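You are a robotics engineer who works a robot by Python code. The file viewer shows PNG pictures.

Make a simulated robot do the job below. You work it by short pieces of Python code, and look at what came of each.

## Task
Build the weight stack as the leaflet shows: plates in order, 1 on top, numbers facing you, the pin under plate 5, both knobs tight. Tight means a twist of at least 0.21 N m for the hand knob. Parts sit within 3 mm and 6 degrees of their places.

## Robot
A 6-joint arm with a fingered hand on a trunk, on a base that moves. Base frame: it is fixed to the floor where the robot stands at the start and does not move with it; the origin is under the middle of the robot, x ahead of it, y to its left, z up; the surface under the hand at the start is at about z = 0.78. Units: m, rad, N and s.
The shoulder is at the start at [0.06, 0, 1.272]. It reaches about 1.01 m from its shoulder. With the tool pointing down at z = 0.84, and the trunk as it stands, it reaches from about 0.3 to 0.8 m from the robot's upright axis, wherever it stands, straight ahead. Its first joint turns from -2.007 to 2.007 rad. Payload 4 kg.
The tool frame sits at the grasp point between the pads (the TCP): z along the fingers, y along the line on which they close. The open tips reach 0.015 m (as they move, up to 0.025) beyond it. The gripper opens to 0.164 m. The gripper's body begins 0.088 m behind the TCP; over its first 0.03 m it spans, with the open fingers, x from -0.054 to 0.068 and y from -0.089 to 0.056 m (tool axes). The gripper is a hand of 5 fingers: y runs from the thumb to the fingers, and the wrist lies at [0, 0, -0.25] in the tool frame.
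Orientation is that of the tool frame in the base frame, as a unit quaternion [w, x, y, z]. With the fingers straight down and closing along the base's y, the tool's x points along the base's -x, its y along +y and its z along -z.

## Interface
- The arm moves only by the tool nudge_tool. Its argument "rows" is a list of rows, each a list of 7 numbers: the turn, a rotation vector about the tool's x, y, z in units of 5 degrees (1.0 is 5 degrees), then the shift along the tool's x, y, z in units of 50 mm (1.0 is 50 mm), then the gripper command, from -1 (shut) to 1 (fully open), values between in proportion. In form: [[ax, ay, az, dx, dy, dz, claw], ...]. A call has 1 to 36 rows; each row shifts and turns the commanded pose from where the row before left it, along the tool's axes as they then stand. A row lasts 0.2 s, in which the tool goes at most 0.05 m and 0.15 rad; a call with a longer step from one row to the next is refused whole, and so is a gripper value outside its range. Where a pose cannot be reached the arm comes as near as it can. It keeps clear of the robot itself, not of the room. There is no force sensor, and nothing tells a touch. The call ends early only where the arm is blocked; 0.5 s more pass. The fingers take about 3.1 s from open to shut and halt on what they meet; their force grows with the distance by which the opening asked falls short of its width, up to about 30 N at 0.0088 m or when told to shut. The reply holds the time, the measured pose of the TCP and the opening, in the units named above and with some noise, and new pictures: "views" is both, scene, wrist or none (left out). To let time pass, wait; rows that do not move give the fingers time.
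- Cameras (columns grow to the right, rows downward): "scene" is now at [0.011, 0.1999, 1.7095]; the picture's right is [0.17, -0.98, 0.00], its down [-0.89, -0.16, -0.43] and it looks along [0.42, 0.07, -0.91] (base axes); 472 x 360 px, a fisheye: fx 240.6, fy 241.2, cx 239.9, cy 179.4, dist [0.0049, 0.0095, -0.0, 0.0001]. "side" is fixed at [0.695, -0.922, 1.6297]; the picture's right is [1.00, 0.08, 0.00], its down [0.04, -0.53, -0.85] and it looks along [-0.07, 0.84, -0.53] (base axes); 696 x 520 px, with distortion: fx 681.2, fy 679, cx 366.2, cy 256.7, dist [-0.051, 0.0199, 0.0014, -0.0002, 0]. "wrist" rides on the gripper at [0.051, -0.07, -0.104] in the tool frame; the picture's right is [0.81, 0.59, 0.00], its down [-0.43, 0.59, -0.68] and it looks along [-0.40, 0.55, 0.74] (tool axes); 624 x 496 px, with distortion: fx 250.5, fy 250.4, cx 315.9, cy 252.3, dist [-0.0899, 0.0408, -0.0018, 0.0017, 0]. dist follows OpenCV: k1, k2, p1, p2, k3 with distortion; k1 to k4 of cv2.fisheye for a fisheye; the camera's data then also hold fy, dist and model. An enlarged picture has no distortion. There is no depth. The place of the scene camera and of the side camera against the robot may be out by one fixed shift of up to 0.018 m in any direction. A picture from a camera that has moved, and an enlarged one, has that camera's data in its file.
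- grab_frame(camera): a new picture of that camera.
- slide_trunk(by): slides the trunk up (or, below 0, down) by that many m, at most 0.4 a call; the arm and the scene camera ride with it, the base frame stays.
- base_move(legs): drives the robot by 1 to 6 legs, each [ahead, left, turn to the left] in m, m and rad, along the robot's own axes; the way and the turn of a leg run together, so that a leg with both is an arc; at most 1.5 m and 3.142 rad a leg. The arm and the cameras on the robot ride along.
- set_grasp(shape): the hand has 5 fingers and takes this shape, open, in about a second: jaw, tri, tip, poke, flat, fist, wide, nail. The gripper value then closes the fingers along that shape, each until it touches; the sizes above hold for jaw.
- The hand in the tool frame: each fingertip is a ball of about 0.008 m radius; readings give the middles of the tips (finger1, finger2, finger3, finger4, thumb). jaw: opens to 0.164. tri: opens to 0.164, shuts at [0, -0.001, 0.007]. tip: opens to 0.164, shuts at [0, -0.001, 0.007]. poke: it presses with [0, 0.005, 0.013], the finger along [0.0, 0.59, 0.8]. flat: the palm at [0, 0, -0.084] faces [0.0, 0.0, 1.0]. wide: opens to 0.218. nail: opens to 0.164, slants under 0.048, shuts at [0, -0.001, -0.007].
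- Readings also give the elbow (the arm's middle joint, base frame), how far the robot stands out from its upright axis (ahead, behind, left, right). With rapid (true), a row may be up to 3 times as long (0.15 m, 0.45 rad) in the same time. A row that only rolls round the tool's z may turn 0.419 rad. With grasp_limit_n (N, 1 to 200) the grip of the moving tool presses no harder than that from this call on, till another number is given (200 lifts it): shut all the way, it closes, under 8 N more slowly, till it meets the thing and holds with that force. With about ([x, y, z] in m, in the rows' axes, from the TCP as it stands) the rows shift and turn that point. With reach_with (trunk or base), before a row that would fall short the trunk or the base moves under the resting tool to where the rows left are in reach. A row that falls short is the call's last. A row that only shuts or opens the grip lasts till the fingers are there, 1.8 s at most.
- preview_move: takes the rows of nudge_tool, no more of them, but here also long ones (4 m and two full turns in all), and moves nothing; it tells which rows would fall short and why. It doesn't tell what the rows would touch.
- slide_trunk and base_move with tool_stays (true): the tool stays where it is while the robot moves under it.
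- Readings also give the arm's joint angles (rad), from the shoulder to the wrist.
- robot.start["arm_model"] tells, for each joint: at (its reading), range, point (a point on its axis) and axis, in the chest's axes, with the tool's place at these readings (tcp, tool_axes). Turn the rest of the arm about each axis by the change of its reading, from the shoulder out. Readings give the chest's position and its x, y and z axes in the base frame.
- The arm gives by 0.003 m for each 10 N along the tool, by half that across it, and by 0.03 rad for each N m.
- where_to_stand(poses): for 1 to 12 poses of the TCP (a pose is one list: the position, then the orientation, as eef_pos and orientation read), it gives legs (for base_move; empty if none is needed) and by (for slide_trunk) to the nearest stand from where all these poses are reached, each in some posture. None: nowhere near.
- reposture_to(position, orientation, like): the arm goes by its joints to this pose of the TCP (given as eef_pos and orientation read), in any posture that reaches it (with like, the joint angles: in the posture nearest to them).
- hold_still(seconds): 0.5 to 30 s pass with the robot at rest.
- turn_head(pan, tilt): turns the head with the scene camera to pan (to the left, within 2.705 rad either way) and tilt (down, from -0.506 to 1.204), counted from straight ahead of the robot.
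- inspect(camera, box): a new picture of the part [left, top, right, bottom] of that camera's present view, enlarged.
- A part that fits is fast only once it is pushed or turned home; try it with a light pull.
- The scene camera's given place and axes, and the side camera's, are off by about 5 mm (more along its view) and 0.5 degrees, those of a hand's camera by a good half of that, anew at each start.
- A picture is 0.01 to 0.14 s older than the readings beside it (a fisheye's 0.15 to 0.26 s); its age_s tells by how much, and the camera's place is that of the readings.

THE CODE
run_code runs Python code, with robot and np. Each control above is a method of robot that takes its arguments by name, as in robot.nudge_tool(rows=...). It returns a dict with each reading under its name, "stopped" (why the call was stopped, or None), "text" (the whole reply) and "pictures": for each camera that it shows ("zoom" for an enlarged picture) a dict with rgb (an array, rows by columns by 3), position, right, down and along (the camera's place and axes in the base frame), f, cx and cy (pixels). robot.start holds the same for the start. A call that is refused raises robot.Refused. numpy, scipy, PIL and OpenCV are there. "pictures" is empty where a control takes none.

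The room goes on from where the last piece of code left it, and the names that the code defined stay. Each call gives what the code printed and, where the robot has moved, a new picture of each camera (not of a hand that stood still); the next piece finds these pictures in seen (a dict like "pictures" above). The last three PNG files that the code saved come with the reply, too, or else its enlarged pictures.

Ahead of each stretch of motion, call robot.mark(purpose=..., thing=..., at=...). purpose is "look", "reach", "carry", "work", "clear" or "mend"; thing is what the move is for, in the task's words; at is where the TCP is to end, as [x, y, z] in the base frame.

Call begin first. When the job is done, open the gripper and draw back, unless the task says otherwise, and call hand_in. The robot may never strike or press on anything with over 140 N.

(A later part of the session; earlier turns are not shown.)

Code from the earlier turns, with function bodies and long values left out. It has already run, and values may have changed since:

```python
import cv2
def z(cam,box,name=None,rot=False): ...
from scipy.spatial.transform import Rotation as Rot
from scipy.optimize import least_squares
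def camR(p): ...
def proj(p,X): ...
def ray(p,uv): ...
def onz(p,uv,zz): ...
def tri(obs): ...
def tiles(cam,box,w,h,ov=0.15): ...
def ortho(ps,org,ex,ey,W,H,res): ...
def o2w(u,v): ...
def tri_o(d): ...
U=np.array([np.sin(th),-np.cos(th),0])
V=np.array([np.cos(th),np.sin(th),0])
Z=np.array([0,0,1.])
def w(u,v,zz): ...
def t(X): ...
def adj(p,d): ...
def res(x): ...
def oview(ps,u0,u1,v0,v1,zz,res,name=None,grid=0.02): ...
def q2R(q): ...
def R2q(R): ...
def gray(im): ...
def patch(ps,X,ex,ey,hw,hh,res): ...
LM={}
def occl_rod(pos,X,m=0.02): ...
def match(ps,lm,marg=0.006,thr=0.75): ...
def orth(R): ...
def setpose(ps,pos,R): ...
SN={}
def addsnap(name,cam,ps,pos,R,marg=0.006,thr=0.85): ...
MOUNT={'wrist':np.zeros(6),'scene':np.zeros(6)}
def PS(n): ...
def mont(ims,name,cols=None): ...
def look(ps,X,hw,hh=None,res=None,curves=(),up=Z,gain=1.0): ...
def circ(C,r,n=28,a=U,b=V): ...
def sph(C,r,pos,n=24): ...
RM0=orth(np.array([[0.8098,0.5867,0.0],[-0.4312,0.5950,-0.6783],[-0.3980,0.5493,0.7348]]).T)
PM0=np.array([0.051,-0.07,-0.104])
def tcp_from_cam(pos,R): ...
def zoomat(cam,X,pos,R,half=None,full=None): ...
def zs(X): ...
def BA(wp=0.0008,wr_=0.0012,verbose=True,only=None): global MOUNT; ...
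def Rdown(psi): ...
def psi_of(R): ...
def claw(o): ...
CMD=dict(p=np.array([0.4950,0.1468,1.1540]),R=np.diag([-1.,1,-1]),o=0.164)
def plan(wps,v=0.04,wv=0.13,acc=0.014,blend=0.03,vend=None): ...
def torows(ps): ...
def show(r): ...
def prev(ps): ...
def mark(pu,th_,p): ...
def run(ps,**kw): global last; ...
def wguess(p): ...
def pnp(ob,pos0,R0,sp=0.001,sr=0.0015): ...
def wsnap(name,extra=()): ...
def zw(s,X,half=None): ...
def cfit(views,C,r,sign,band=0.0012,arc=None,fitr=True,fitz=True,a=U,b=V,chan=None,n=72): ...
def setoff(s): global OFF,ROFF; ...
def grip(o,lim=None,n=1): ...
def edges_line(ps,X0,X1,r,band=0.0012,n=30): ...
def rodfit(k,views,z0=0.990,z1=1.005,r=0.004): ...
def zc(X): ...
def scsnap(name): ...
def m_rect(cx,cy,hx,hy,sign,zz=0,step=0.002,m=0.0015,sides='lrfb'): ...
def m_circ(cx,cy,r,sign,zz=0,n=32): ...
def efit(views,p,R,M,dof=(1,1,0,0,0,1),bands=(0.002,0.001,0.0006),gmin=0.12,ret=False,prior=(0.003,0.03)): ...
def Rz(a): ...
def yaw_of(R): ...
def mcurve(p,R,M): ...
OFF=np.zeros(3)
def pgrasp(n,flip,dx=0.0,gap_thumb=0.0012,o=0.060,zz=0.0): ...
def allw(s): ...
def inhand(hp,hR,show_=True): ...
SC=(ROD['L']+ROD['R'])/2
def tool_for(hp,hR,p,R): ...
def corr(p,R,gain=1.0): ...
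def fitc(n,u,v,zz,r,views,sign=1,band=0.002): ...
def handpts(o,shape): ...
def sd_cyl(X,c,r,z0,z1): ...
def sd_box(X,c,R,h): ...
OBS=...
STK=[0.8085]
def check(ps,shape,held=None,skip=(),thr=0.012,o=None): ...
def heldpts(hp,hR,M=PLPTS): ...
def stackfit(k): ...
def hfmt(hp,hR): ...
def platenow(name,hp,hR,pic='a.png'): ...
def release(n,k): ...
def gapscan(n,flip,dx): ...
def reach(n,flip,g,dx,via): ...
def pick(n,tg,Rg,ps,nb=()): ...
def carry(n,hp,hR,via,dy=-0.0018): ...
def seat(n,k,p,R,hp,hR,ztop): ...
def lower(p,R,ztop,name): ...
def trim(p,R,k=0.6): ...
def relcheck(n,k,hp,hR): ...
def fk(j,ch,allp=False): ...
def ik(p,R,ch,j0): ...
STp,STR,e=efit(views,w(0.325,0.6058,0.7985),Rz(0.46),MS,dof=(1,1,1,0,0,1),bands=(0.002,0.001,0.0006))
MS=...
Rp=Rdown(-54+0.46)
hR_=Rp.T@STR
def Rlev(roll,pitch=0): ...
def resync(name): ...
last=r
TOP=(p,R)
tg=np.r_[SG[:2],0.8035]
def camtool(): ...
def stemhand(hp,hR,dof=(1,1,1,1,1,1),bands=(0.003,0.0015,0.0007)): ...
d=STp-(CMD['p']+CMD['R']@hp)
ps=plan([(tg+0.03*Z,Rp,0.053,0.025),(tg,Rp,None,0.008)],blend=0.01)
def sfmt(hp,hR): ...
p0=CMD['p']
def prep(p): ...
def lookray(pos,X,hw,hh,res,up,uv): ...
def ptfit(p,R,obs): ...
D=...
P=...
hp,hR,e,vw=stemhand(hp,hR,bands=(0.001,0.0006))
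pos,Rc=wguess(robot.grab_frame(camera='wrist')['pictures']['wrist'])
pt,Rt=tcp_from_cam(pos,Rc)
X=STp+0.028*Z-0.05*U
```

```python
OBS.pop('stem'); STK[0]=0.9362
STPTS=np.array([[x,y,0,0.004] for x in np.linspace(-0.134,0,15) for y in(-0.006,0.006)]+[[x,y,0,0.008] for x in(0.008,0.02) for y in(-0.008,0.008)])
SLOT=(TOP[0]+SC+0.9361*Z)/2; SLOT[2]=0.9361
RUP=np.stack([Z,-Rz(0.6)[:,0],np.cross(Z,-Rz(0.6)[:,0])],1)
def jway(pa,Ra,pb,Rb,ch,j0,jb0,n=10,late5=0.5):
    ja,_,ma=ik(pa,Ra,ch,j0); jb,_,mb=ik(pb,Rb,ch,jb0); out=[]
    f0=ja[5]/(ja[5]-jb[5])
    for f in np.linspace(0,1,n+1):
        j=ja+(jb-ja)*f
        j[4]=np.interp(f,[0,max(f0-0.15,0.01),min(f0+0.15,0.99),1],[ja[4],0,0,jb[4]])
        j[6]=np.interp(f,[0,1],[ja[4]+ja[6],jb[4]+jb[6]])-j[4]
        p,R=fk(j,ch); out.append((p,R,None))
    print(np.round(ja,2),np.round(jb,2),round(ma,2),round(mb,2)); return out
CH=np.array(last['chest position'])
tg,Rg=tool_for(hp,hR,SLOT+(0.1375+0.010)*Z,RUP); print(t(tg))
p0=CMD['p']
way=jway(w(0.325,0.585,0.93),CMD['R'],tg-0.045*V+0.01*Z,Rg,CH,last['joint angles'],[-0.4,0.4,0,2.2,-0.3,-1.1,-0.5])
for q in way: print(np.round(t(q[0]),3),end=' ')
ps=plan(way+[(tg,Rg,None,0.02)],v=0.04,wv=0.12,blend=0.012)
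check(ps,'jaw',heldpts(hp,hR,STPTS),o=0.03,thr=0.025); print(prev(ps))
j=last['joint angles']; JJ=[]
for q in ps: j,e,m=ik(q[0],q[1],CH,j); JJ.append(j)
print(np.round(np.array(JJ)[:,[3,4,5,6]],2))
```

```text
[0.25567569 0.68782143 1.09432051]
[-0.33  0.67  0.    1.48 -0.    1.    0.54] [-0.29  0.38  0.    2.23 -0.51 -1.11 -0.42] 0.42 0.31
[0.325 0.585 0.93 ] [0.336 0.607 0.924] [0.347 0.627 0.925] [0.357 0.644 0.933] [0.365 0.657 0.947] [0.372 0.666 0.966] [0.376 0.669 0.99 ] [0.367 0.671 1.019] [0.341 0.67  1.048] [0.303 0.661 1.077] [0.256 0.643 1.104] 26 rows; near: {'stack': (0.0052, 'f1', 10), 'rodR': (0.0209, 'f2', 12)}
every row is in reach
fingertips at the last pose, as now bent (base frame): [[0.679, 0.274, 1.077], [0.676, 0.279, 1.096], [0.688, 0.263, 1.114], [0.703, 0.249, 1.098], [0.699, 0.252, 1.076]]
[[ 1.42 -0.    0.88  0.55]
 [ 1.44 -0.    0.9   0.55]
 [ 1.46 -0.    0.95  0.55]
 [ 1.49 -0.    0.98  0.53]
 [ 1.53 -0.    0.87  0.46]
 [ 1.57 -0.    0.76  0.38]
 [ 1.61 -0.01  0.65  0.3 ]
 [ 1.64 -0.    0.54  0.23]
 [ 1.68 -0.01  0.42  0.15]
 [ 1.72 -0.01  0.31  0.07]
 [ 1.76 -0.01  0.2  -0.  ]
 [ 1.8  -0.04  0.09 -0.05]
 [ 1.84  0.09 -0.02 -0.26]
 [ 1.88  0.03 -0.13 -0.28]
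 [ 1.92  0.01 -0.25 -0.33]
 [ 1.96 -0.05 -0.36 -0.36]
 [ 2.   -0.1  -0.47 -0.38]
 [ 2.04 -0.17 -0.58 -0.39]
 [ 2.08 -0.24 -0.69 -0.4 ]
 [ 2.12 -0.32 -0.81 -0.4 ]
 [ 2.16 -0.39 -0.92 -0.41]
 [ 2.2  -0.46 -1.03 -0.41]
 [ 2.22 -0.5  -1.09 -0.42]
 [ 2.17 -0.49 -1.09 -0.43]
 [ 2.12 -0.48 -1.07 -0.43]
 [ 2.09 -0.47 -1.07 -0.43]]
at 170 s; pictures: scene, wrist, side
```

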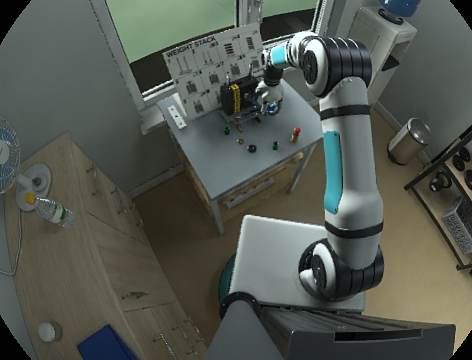

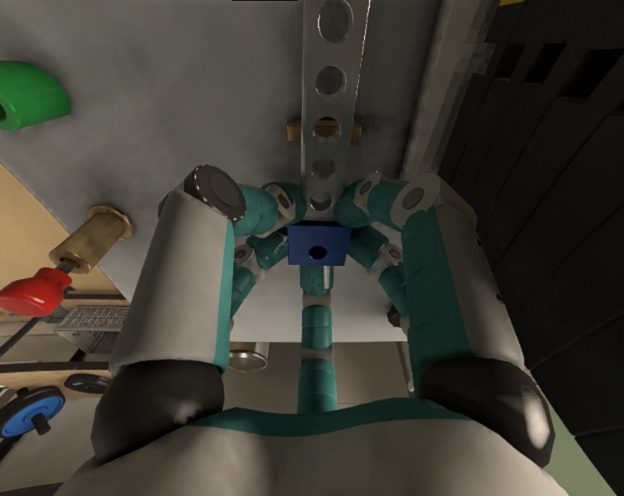

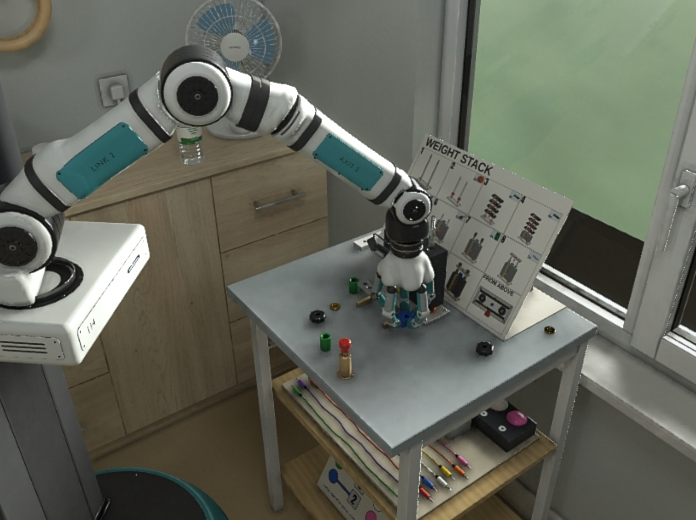

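```python
way=jway(w(0.315,0.55,0.975),CMD['R'],tg-0.055*V+0.02*Z,Rg,CH,last['joint angles'],[-0.4,0.4,0,2.2,-0.3,-1.1,-0.5])
ps=plan([(p0+0.04*Z-0.01*V,None,None,0.025)]+way+[(tg+0.012*Z,Rg,None,0.02),(tg,Rg,None,0.01)],v=0.04,wv=0.115,blend=0.012)
out=check(ps[3:],'jaw',heldpts(hp,hR,STPTS),o=0.03,thr=0.035); tx=prev(ps); print(tx[:200])
print(check(ps[:-4],'jaw',heldpts(hp,hR,STPTS),o=0.03,thr=0.035,skip=('table','stick','base')))
keep=dict(CMD); CMD.update(p=ps[5][0],R=ps[5][1]); out=check(ps[6:-5],'jaw',heldpts(hp,hR,STPTS),o=0.03,thr=0.04); CMD.update(keep)
assert tx.startswith('every') and all(v[0]>0.02 for v in out.values())
mark('carry','selector stem',tg-0.10*Z)
run(ps); print(last['fingertips'])
hp,hR,e,vw=stemhand(hp,hR,bands=(0.002,0.001,0.0006)); print(*sfmt(hp,hR),e)
```

```text
[-0.32  0.51  0.    1.6  -0.    1.02  0.54] [-0.28  0.34  0.    2.25 -0.52 -1.1  -0.41] 0.39 0.31
27 rows; near: {'stack': (0.0094, 'held', 26), 'rodL': (0.0315, 'held', 25), 'rodR': (0.0324, 'held', 26)}
every row is in reach
fingertips at the last pose, as now bent (base frame): [[0.679, 0.274, 1.076], [0.677, 0.279, 1.095], [0.688, 0.263, 1.113], [0.704, 0.248, 1.097], [0.699, 0.252, 1.075]]
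26 rows; near: {'rodR': (0.032, 'body', 0), 'g2': (0.0281, 'held', 0), 'stack': (0.0105, 'body', 0)}
{'rodR': (0.032, 'body', 0), 'g2': (0.0281, 'held', 0), 'stack': (0.0105, 'body', 0)}
19 rows; near: {'stack': (0.0307, 'held', 16), 'rodR': (0.0386, 'f2', 8)}
t 176.4 at [0.2577 0.687  1.0917] psi 92.9 err mm [ 2.1 -0.8 -2.6] mrad [-0.7  6.8  6.3] w 0.0349 stopped None j [-0.325, 0.478, 0.0, 2.093, -0.483, -1.073, -0.417] chest z 1.1128
[[0.0221, -0.0049, 0.0046], [0.0144, 0.016, 0.0061], [-0.012, 0.0169, 0.0051], [-0.0197, -0.0078, 0.0055], [0.0002, -0.0208, 0.0053]]
[-10.98   0.7   -3.66] [-3.12  0.19 -2.02] (147, 0.09)
at 176 s; pictures: scene, wrist, side, 1131_zoom.png, 1132_zoom.png, 1133_zoom.png
```

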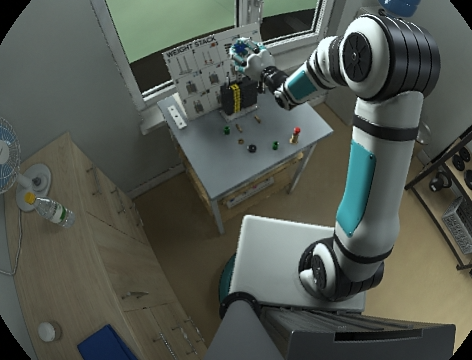

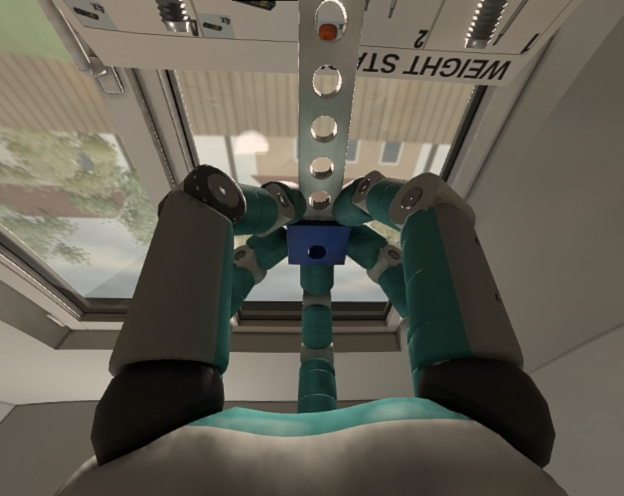

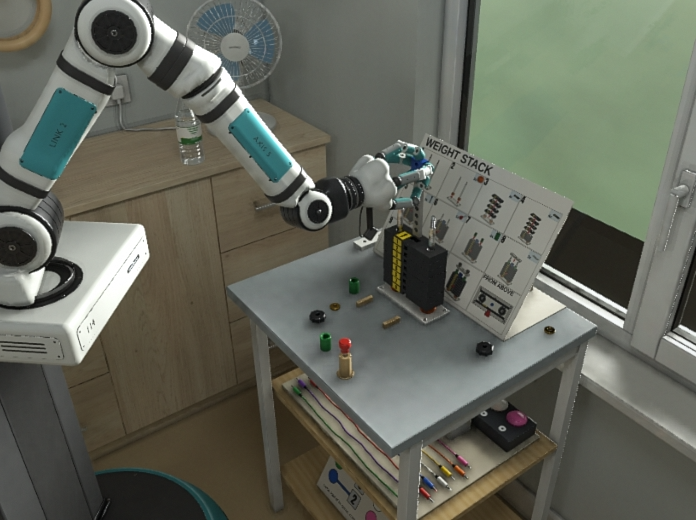

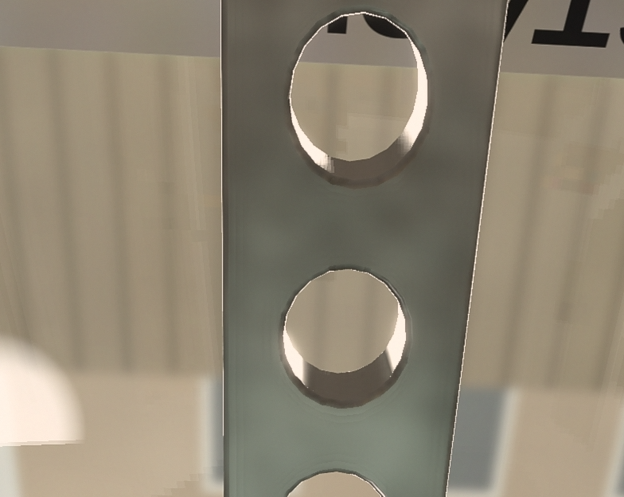

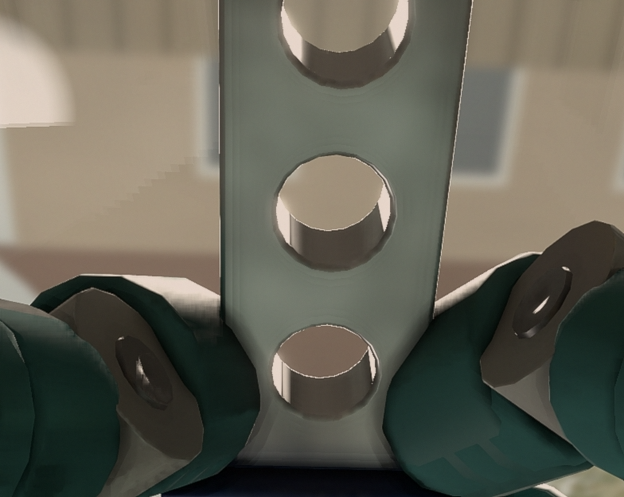

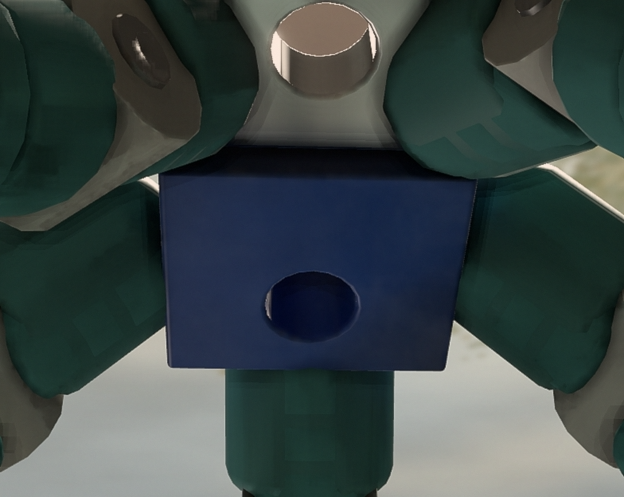

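```python
def scsnap(name):
    full=robot.grab_frame(camera='scene')['pictures']['scene']
    m=MOUNT['scene']; Rn=orth(camR(full)); pos=full['position']+Rn@m[:3]; R=Rn@Rot.from_rotvec(m[3:]).as_matrix()
    uv=proj(setpose([full],pos,R)[0],np.array([l['X'] for l in LM.values() if l['kind']=='L']+[SC+0.79*Z]))
    lo=np.maximum(uv.min(0)-10,0); hi=np.minimum(np.maximum(uv.max(0)+10,lo+[80,62]),[472,360])
    ps=tiles('scene',[lo[0],lo[1],hi[0],hi[1]],78,60)
    n=addsnap(name,'scene',ps,pos,R); s=SN[name]; s['full']=full; s['pos'],s['R'],e=pnp(s['ob'],pos,R,0.002,0.003); print(name,n,np.median(e)); return s
def zsc(sc_,X): return zoomat('scene',X,sc_['pos'],sc_['R'],None,sc_['full'])
for k in LM:
    if k[0]=='P': LM[k]['ok']=False
def stemnow(name,hp,hR):
    s=wsnap(name); setoff(s); pt,Rt=tcp_from_cam(s['pos'],s['R']); sc_=scsnap(name+'c')
    hp,hR,e,vw=stemhand(hp,hR,bands=(0.002,0.001,0.0006)); print('in hand',*sfmt(hp,hR),e); vw=setpose(vw,s['pos'],s['R'])
    p,R=pt+Rt@hp,Rt@hR; X=np.r_[SLOT[:2],0.965]; sv=zs(X); cvw=zsc(sc_,X)
    vis=MS[(p+MS[:,:3]@R.T)[:,2]>0.938]
    p2,R2,e=efit([vw,sv,cvw],p,R,vis,dof=(1,1,1,1,1,1),bands=(0.0015,0.0007),prior=(0.002,0.02))
    for a,B in((p,R),(p2,R2)): print(' tip-slot',np.round(1000*t(a+B@[-0.1375,0,0]-SLOT),2),'rot',np.round(np.degrees(t(Rot.from_matrix(B@RUP.T).as_rotvec())),2),e)
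    cv=[mcurve(p2,R2,vis),mcurve(*TOP,m_rect(0,0,0.0117,0.0057,0,step=0.001,m=0)),mcurve(p2,R2,m_rect(-0.06875,0,0.06875,0.0098,0,zz=-0.004,step=0.004,sides='lfb'))]
    mont([look(v,X-0.01*Z,0.035,0.045,res=0.00012,curves=cv,gain=1.5) for v in(sv,cvw)],'a.png')
    return s,hp,hR,p2,R2
s,hp,hR,p,R=stemnow('s2',hp,hR)
```

```text
s2 n 2 res 0.03 tcp [0.2557 0.6897 1.0936] -cmd mm [ 0.04  1.9  -0.75] mrad [-3.1  6.9  6.8]
OFF [ 0.04  1.9  -0.75] [-3.1  6.9  6.8]
s2c 28 7.38154767157353e-05
in hand [-10.9    0.88  -4.16] [-0.98  0.29 -1.97] (133, 0.045)
 tip-slot [0.99 3.72 9.12] rot [ 0.53 -0.25  0.15] (293, 0.085)
 tip-slot [0.97 4.07 9.13] rot [ 0.66 -0.24  0.22] (293, 0.085)
at 176 s; pictures: a.png
```

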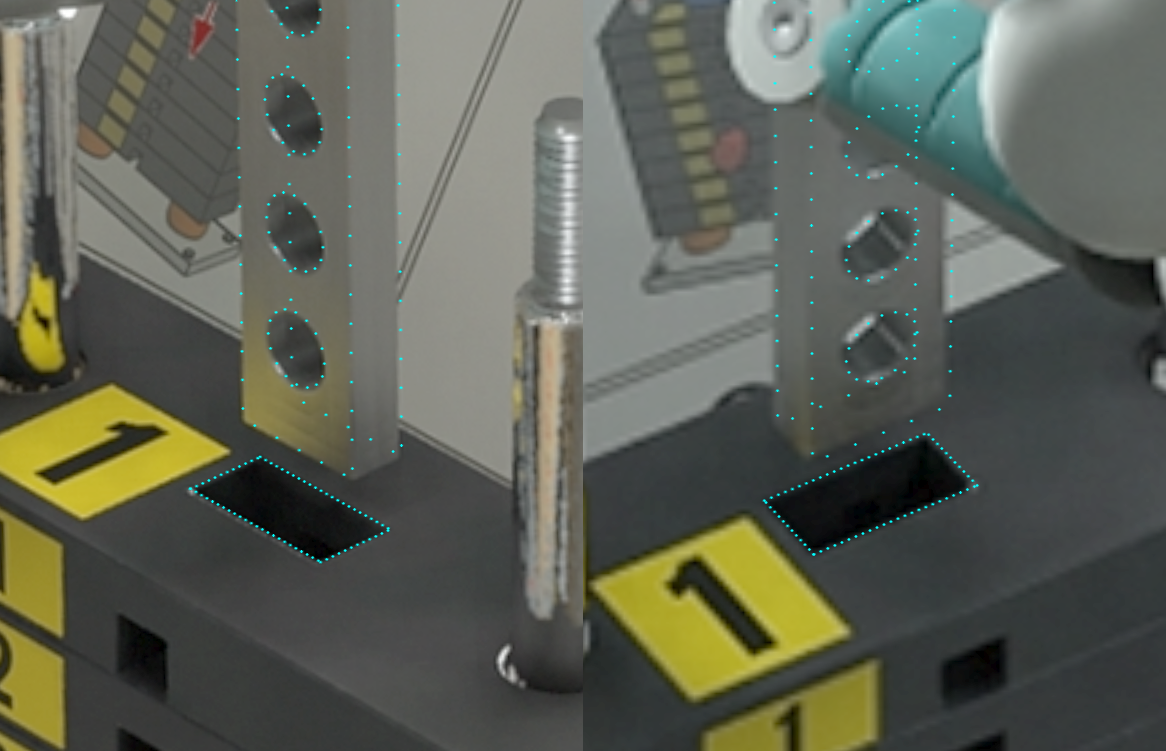

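```python
def align(p,R,Rgoal,ref,goal):
    """commanded pose that puts the held part's point ref at goal and its axes at Rgoal"""
    dR=Rgoal@R.T; pt=CMD['p']+OFF; return CMD['p']+goal-(pt+dR@(p+R@np.array(ref)-pt)),dR@CMD['R']
q,Q=align(p+w(-0.0004,0.0003,0),R,RUP,[-0.1375,0,0],SLOT+0.0025*Z)
run(plan([(q+0.002*Z,Q,None,0.004),(q,Q,None,0.003)],blend=0.001))
s,hp,hR,p,R=stemnow('s3',hp,hR)
```

```text
t 177.3 at [0.2572 0.6852 1.0859] psi 92.1 err mm [ 1.5  0.  -1.8] mrad [ 3.7 -6.1  5. ] w 0.0345 stopped None j [-0.326, 0.483, 0.0, 2.101, -0.473, -1.077, -0.431] chest z 1.1128
s3 n 1 res 0.01 tcp [0.2543 0.6855 1.0868] -cmd mm [-1.39  0.3  -0.99] mrad [ 2.2 -5.3  2.2]
OFF [-1.39  0.3  -0.99] [ 2.2 -5.3  2.2]
s3c 31 7.580294912079912e-05
in hand [-10.98   0.65  -3.68] [-3.13  0.06 -2.05] (148, 0.1)
 tip-slot [ 0.9  -1.29  2.19] rot [ 0.45 -0.63 -2.47] (204, 0.121)
 tip-slot [ 0.75 -0.25  2.33] rot [ 0.71 -0.64 -0.52] (204, 0.121)
at 177 s; pictures: scene, wrist, side, a.png
```

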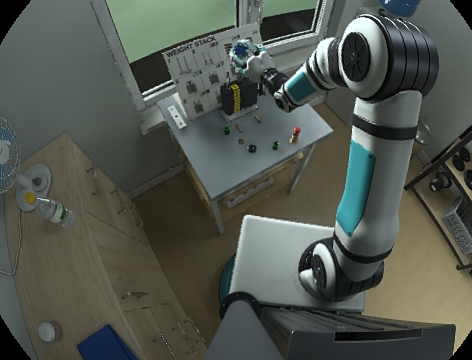

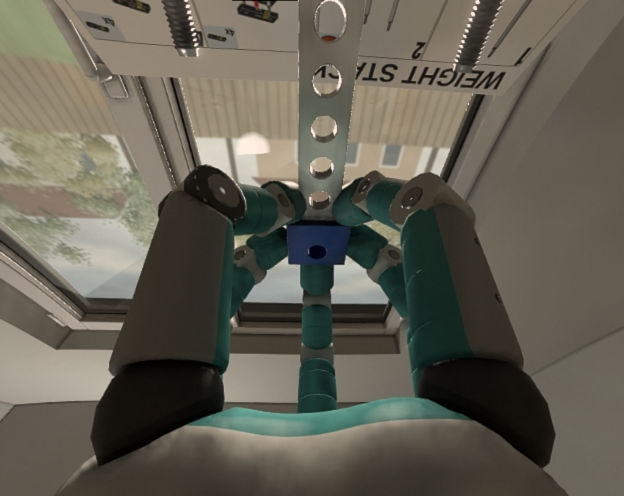

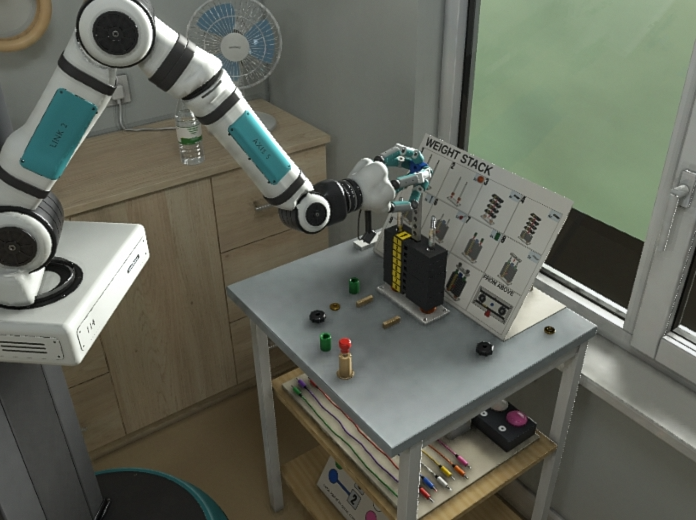

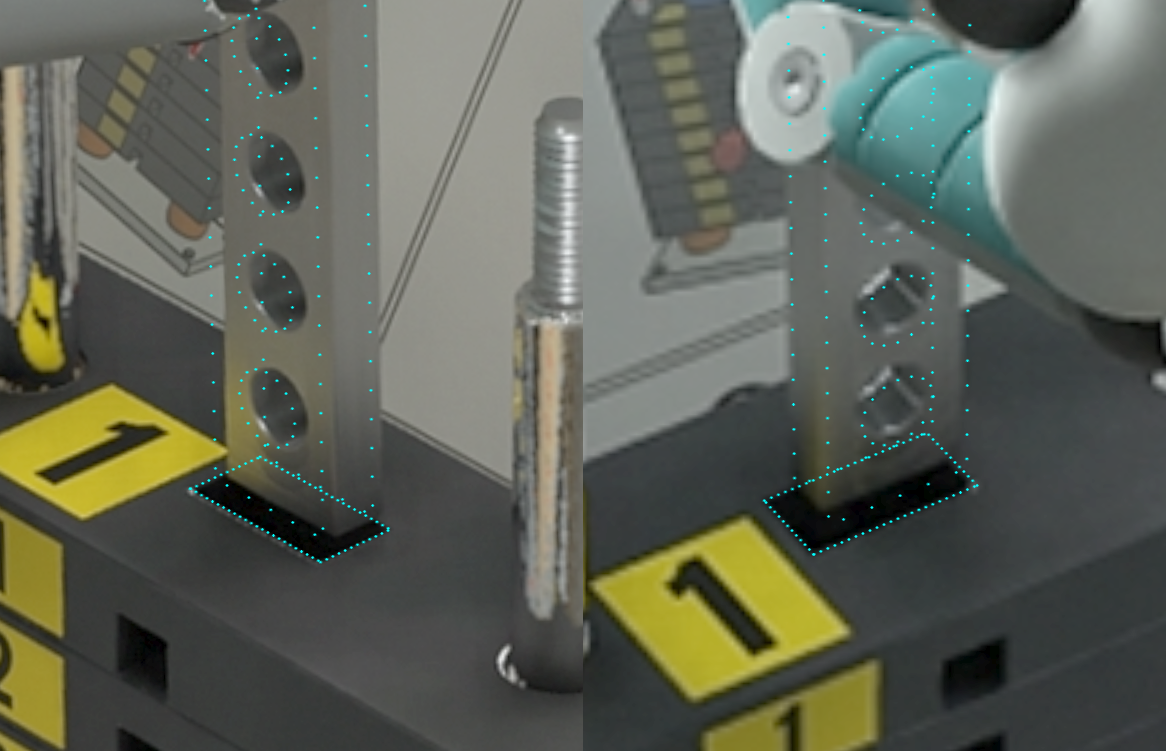

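```python
hpS=hR_@np.array([-0.0109,0.00088,-0.00416]); hRS=hR_@Rot.from_rotvec(np.radians([-0.98,0.29,-1.97])).as_matrix()
def stemnow(name,hp,hR,reuse=False):
    s=SN[name] if reuse else wsnap(name); setoff(s); pt,Rt=tcp_from_cam(s['pos'],s['R']); sc_=SN[name+'c'] if reuse else scsnap(name+'c')
    hp,hR,e,vw=stemhand(hp,hR,bands=(0.0006,0.0005)); print('in hand',*sfmt(hp,hR),e); vw=setpose(vw,s['pos'],s['R'])
    p,R=pt+Rt@hp,Rt@hR; X=np.r_[SLOT[:2],0.965]; sv=zs(X); cvw=zsc(sc_,X)
    vis=MS[(p+MS[:,:3]@R.T)[:,2]>0.938]; low=vis[(p+vis[:,:3]@R.T)[:,2]<0.995]
    p2,R2,e=efit([sv,cvw],p,R,low,dof=(1,1,1,0,0,0),bands=(0.0015,0.0007),prior=(0.002,0.02))
    for a,B in((p,R),(p2,R2)): print(' tip-slot',np.round(1000*t(a+B@[-0.1375,0,0]-SLOT),2),'rot',np.round(np.degrees(t(Rot.from_matrix(B@RUP.T).as_rotvec())),2),e)
    cv=[mcurve(p2,R2,vis),mcurve(*TOP,m_rect(0,0,0.0117,0.0057,0,step=0.001,m=0))]
    mont([look(v,X-0.01*Z,0.035,0.045,res=0.00012,curves=cv,gain=1.5) for v in(sv,cvw)],'a.png')
    return s,hp,hR,p2,R2
s,hp,hR,p,R=stemnow('s3',hpS,hRS,True)
```

```text
OFF [-1.39  0.3  -0.99] [ 2.2 -5.3  2.2]
in hand [-10.97   0.81  -4.14] [-0.95  0.22 -2.02] (120, 0.043)
 tip-slot [ 0.8  -1.31  2.2 ] rot [ 0.24 -0.67 -0.3 ] (23, 0.07)
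 tip-slot [ 0.56 -0.99  2.95] rot [ 0.24 -0.67 -0.3 ] (23, 0.07)
at 177 s; pictures: a.png
```

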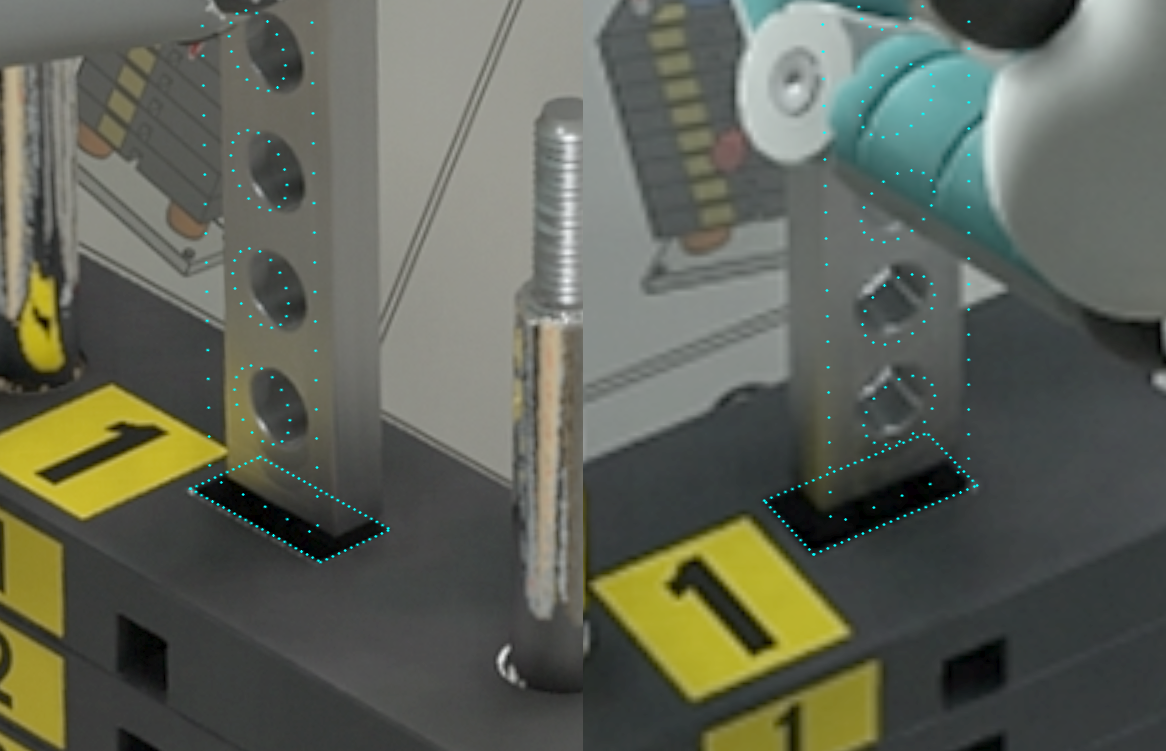

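```python
def mfit(views,p,R,M,dof,offs,**kw):
    best=None
    for o in offs:
        try: a,B,e=efit(views,p+o,R,M,dof=dof,**kw)
        except Exception: continue
        sc=e[0]/(1+e[1]/0.15)
        if best is None or sc>best[0]: best=(sc,a,B,e)
    return best[1:]
OFFS9=[w(a,b,0) for a in(-0.0015,0,0.0015) for b in(-0.002,0,0.002)]
def tipnow(p,R,sc_):
    X=np.r_[SLOT[:2],0.965]; sv=zs(X); cvw=zsc(sc_,X)
    zz=(p+MS[:,:3]@R.T)[:,2]; low=MS[(zz>0.938)&(zz<1.0)]
    p2,R2,e=mfit([sv,cvw],p,R,low,(1,1,1,0,0,0),OFFS9,bands=(0.0012,0.0007),prior=(0.003,0.02),gmin=0.05)
    print(' tip-slot',np.round(1000*t(p2+R2@[-0.1375,0,0]-SLOT),2),e)
    cv=[mcurve(p2,R2,low),mcurve(*TOP,m_rect(0,0,0.0117,0.0057,0,step=0.001,m=0))]
    mont([look(v,X-0.01*Z,0.035,0.045,res=0.00012,curves=cv,gain=1.5) for v in(sv,cvw)],'a.png')
    return p2,R2
p,R=tipnow(p+0.001*V,R,SN['s3c'])
```

```text
tip-slot [0.91 1.51 2.31] (119, 0.095)
at 177 s; pictures: a.png
```

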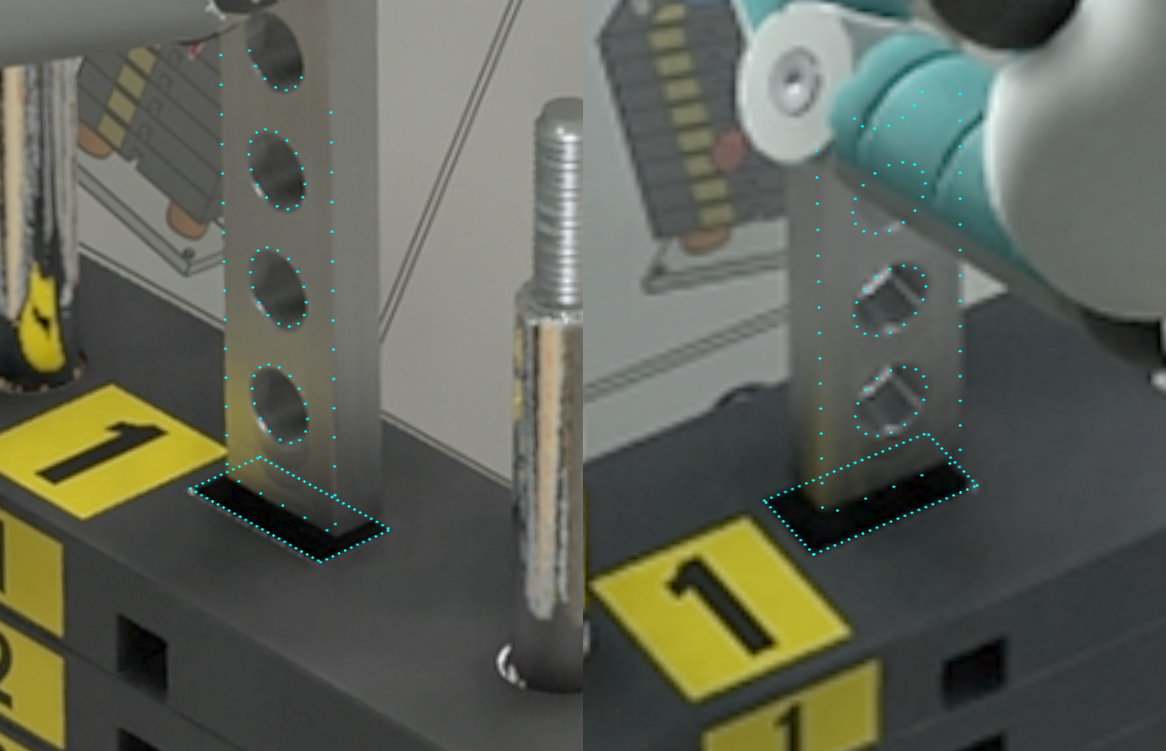

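```python
q=CMD['p']+w(-0.0001,-0.0014,0); Q=Rot.from_rotvec(0.005*V).as_matrix()@CMD['R']
run(plan([(q-0.0005*Z,Q,None,0.0015),(q-0.0025*Z,Q,None,0.002),(q-0.010*Z,Q,None,0.004)],blend=0.0005))
hp2,hR2,e,vw=stemhand(hp,hR,bands=(0.001,0.0005)); print('in hand',*sfmt(hp2,hR2),e)
Rn=q2R(last['orientation'])@hR2; print(np.round(np.degrees(t(Rot.from_matrix(Rn@RUP.T).as_rotvec())),2))
sc_=scsnap('s4c'); p,R=tipnow(SLOT-0.0077*Z+0.1375*Rn[:,0],Rn,sc_)
```

```text
t 178.6 at [0.257  0.6838 1.0764] psi 91.6 err mm [ 1.4  0.  -1.3] mrad [-1.2 -2.6  2.6] w 0.0345 stopped None j [-0.326, 0.501, 0.0, 2.105, -0.469, -1.091, -0.435] chest z 1.1128
in hand [-10.95   0.82  -4.18] [-0.85  0.19 -2.02] (121, 0.035)
[ 0.08 -0.22 -0.17]
s4c 32 7.133668834001798e-05
 tip-slot [-0.98 -0.48 -8.26] (120, 0.098)
at 179 s; pictures: scene, wrist, side, a.png
```

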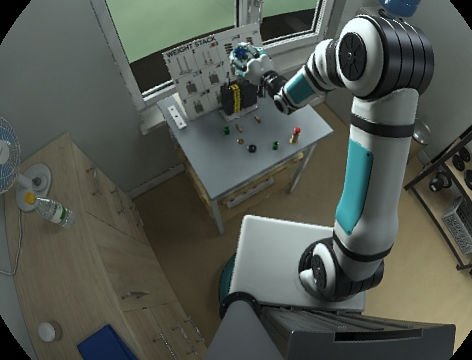

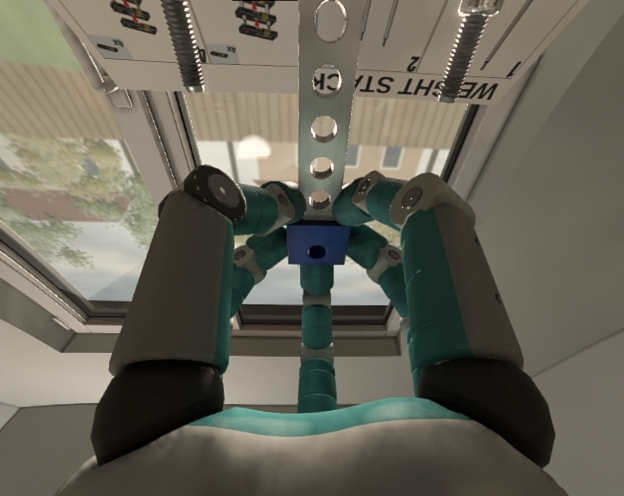

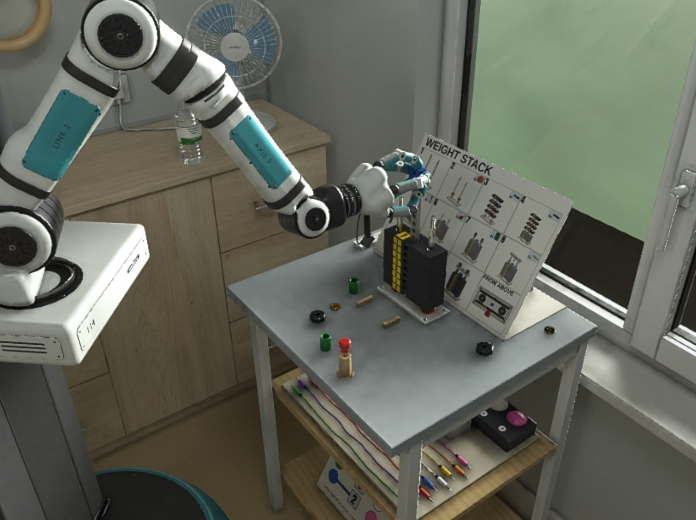

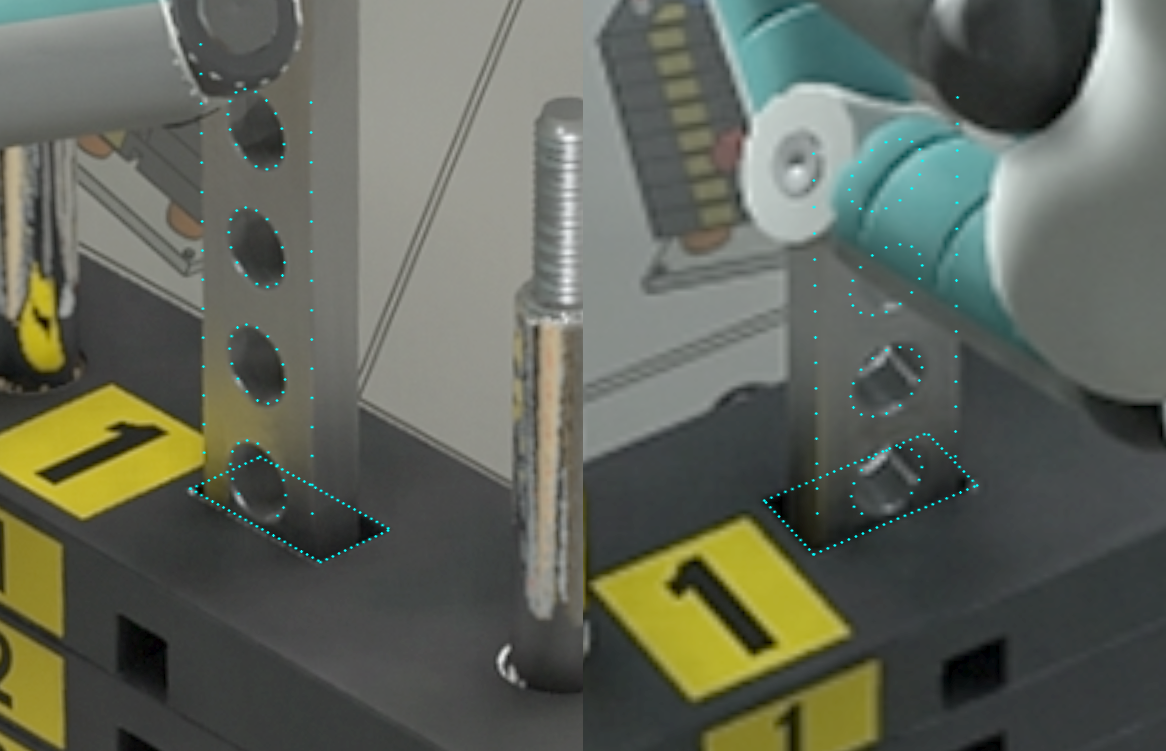

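```python
q=CMD['p']+w(0.0013,0.0001,0)
for zz in(0.985,0.99,0.995):
    for o in(0.032,0.044):
        keep=dict(CMD); CMD['p']=np.r_[q[:2],zz]; print(zz,o,end=' '); check([(CMD['p'],CMD['R'],o)],'jaw'); CMD.update(keep)
run(plan([(q-0.003*Z,None,None,0.003),(q-0.033*Z,None,None,0.007)],blend=0.001))
hp2,hR2,e,vw=stemhand(hp,hR,bands=(0.001,0.0005)); print('in hand',*sfmt(hp2,hR2),e)
Rn=q2R(last['orientation'])@hR2; print(np.round(np.degrees(t(Rot.from_matrix(Rn@RUP.T).as_rotvec())),2))
s=wsnap('s5'); setoff(s); pt,Rt=tcp_from_cam(s['pos'],s['R']); print('tip by wrist',np.round(1000*t(pt+Rt@(hp2+hR2@[-0.1375,0,0])-SLOT),2))
sc_=scsnap('s5c'); p,R=tipnow(SLOT-0.0413*Z+0.1375*Rn[:,0],Rn,sc_)
```

```text
0.985 0.032 1 rows; near: {'rodL': (0.0087, 'f2', 0), 'rodR': (0.0064, 'f4', 0), 'stack': (0.004, 'f1', 0)}
0.985 0.044 1 rows; near: {'rodL': (0.0059, 'f2', 0), 'rodR': (0.0032, 'f4', 0), 'stack': (0.0017, 'f1', 0)}
0.99 0.032 1 rows; near: {'rodL': (0.0091, 'f2', 0), 'rodR': (0.0064, 'f4', 0), 'stack': (0.0085, 'f1', 0)}
0.99 0.044 1 rows; near: {'rodL': (0.0059, 'f2', 0), 'rodR': (0.0032, 'f4', 0), 'stack': (0.006, 'f1', 0)}
0.995 0.032 1 rows; near: {'rodL': (0.0091, 'f2', 0), 'rodR': (0.0064, 'f4', 0)}
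0.995 0.044 1 rows; near: {'rodL': (0.0059, 'f2', 0), 'rodR': (0.0032, 'f4', 0), 'stack': (0.0105, 'f1', 0)}
t 180.3 at [0.2571 0.6845 1.0432] psi 91.6 err mm [ 0.2  0.6 -1.5] mrad [-1.2 -2.6  2.6] w 0.0345 stopped None j [-0.323, 0.581, 0.0, 2.089, -0.459, -1.15, -0.464] chest z 1.1128
in hand [-10.86   0.77  -4.09] [-0.79  0.63 -2.39] (110, 0.034)
[-0.38  0.14 -0.12]
s5 n 10 res 0.04 tcp [0.2568 0.6864 1.0451] -cmd mm [-0.12  2.49  0.34] mrad [-2.   0.7  3.3]
OFF [-0.12  2.49  0.34] [-2.   0.7  3.3]
tip by wrist [  0.79  -2.1  -39.38]
s5c 34 6.313613348456394e-05
 tip-slot [ -0.23  -0.37 -40.38] (65, 0.089)
at 180 s; pictures: scene, wrist, side, a.png
```

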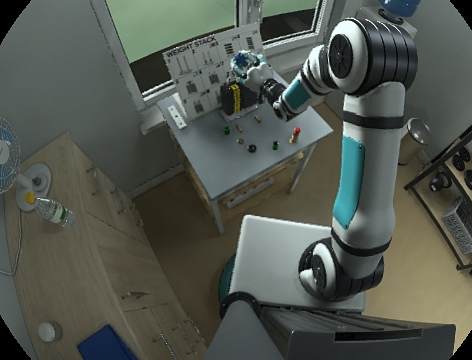

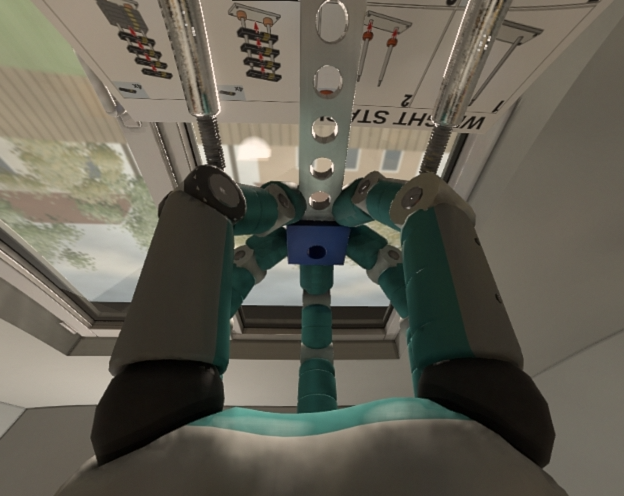

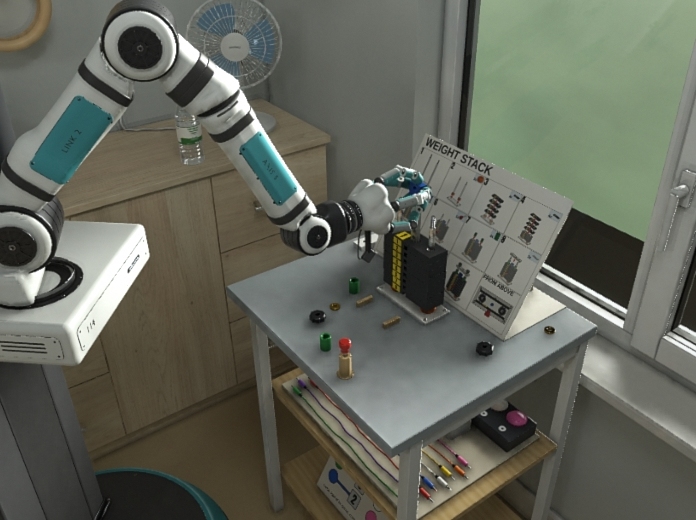

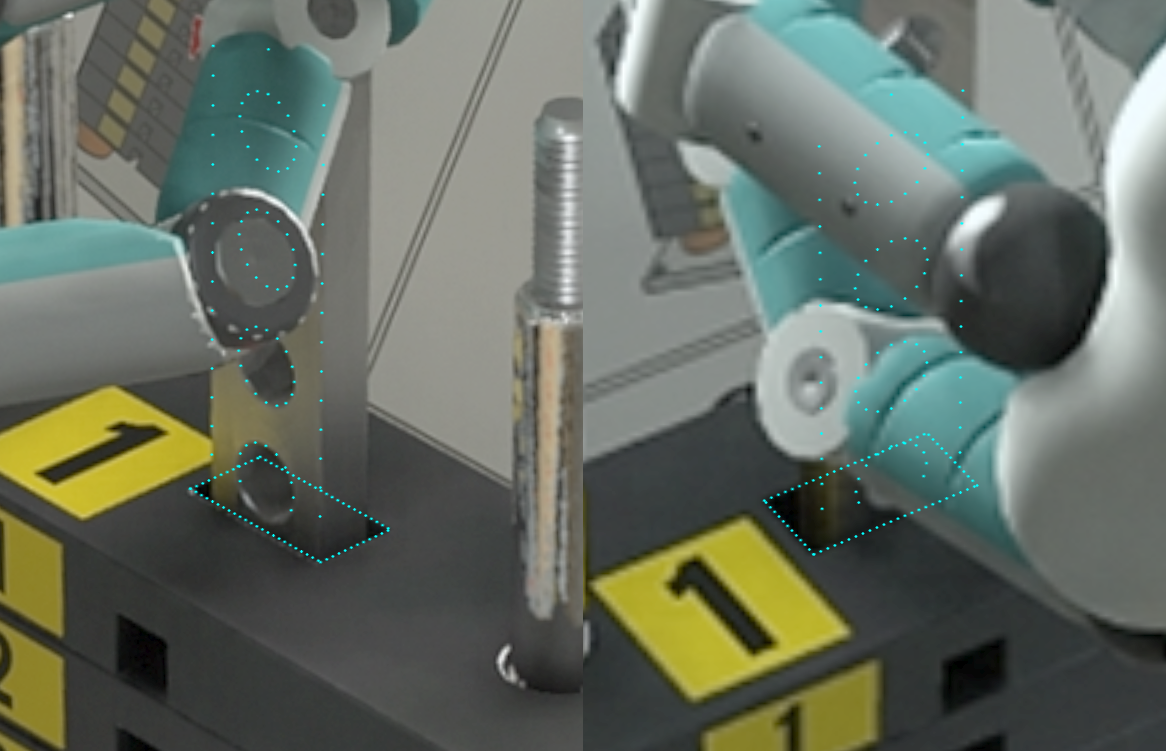

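```python
q=CMD['p']+w(-0.0008,0,0); hprev=hp2.copy(); okk=True
for dz in(0.028,0.054):
    run(plan([(q-dz*Z,None,None,0.007)],blend=0.001))
    hp2,hR2,e,vw=stemhand(hp2,hR2,bands=(0.001,0.0005)); print('in hand',*sfmt(hp2,hR2),e)
    if np.linalg.norm(hp2-hprev)>0.0008 or e[0]<60: okk=False; break
s=wsnap('s6'); setoff(s); pt,Rt=tcp_from_cam(s['pos'],s['R']); print('tip by wrist',np.round(1000*t(pt+Rt@(hp2+hR2@[-0.1375,0,0])-SLOT),2),okk)
X=SLOT+0.02*Z; mont([look(zs(X),X,0.07,0.06,res=0.00016,gain=1.4)],'a.png')
```

```text
t 181.8 at [0.2571 0.6844 1.0149] psi 91.5 err mm [ 1.   0.5 -1.8] mrad [-2.5 -6.1  2.1] w 0.0345 stopped None j [-0.326, 0.653, 0.0, 2.073, -0.447, -1.199, -0.494] chest z 1.1128
in hand [-10.92   0.52  -3.45] [-2.05  0.4  -2.41] (128, 0.086)
t 183.1 at [0.2557 0.6853 0.9879] psi 91.5 err mm [-0.4  1.5 -2.8] mrad [-2.5 -6.1  2.1] w 0.0345 stopped None j [-0.326, 0.724, 0.0, 2.049, -0.438, -1.241, -0.515] chest z 1.1128
in hand [-11.38   0.82  -2.95] [-0.73  2.5  -2.3 ] (98, 0.107)
s6 n 0 res -1.00 tcp [0.255  0.6851 0.9873] -cmd mm [-1.09  1.23 -3.46] mrad [-2.2 -1.4  3.9]
OFF [-1.09  1.23 -3.46] [-2.2 -1.4  3.9]
tip by wrist [ -0.37  -8.99 -97.6 ] False
at 183 s; pictures: scene, wrist, side, a.png
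```

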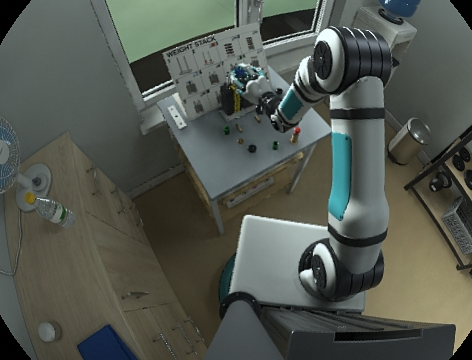

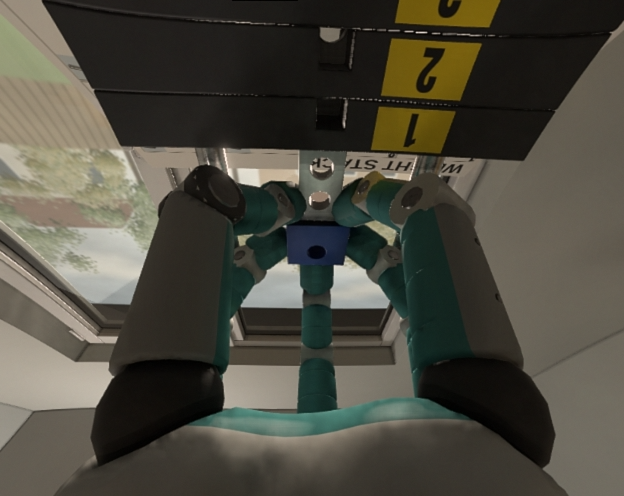

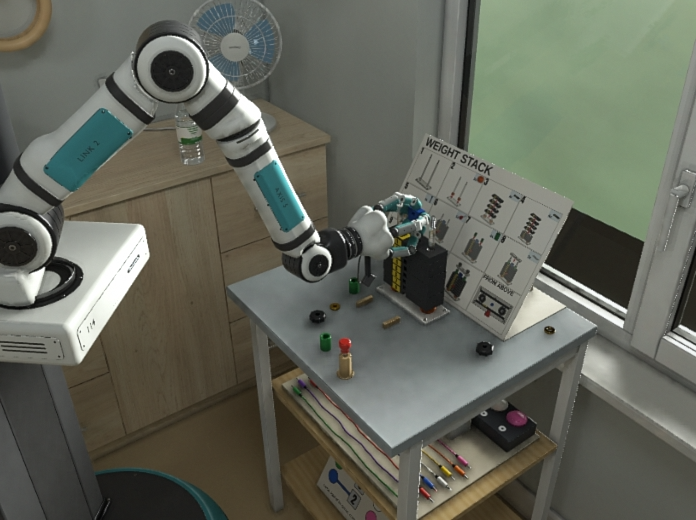

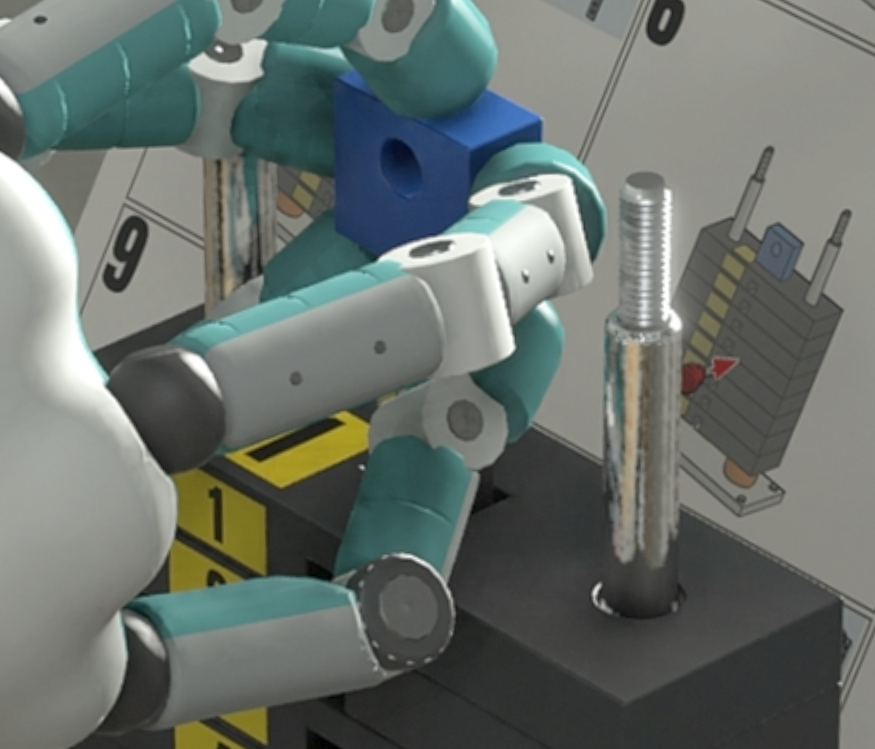

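```python
p0=CMD['p']; mark('clear','selector stem',p0-0.06*V)
grip(0.043)
run(plan([(p0-0.02*V,None,None,0.007),(p0-0.065*V+0.004*Z,None,None,0.02)],blend=0.004))
X=SLOT-0.01*Z; sv=zs(X)
p,R,e=mfit([sv],SLOT,RUP,MS[MS[:,0]>0],(1,1,1,0,0,0),[w(0,0,0),w(0.001,0,0),w(-0.001,0,0)],bands=(0.0015,0.0007),prior=(0.001,0.02)); print(np.round(1000*t(p-SLOT),2),e)
mont([look(sv,X,0.07,0.06,res=0.00016,gain=1.4,curves=[mcurve(p,R,MS[MS[:,0]>0])])],'a.png')
```

```text
t 184.4 at [0.2569 0.686  0.9873] psi 91.6 err mm [ 0.8  2.2 -3.4] mrad [-1.2 -2.6  2.6] w 0.0438 stopped None j [-0.326, 0.726, 0.0, 2.049, -0.44, -1.243, -0.513] chest z 1.1128
[[0.0272, -0.0054, 0.0044], [0.0164, 0.0191, 0.0051], [-0.0142, 0.0202, 0.0052], [-0.0229, -0.0089, 0.0052], [0.0001, -0.0282, 0.0048]]
t 186.0 at [0.2591 0.6189 0.9915] psi 91.5 err mm [ 3.  -0.  -3.2] mrad [-2.5 -6.1  2.1] w 0.0426 stopped None j [-0.258, 0.641, 0.0, 2.236, -0.496, -1.342, -0.543] chest z 1.1131
[-0.27  0.72 -0.17] (34, 0.094)
at 186 s; pictures: scene, wrist, side, a.png
```

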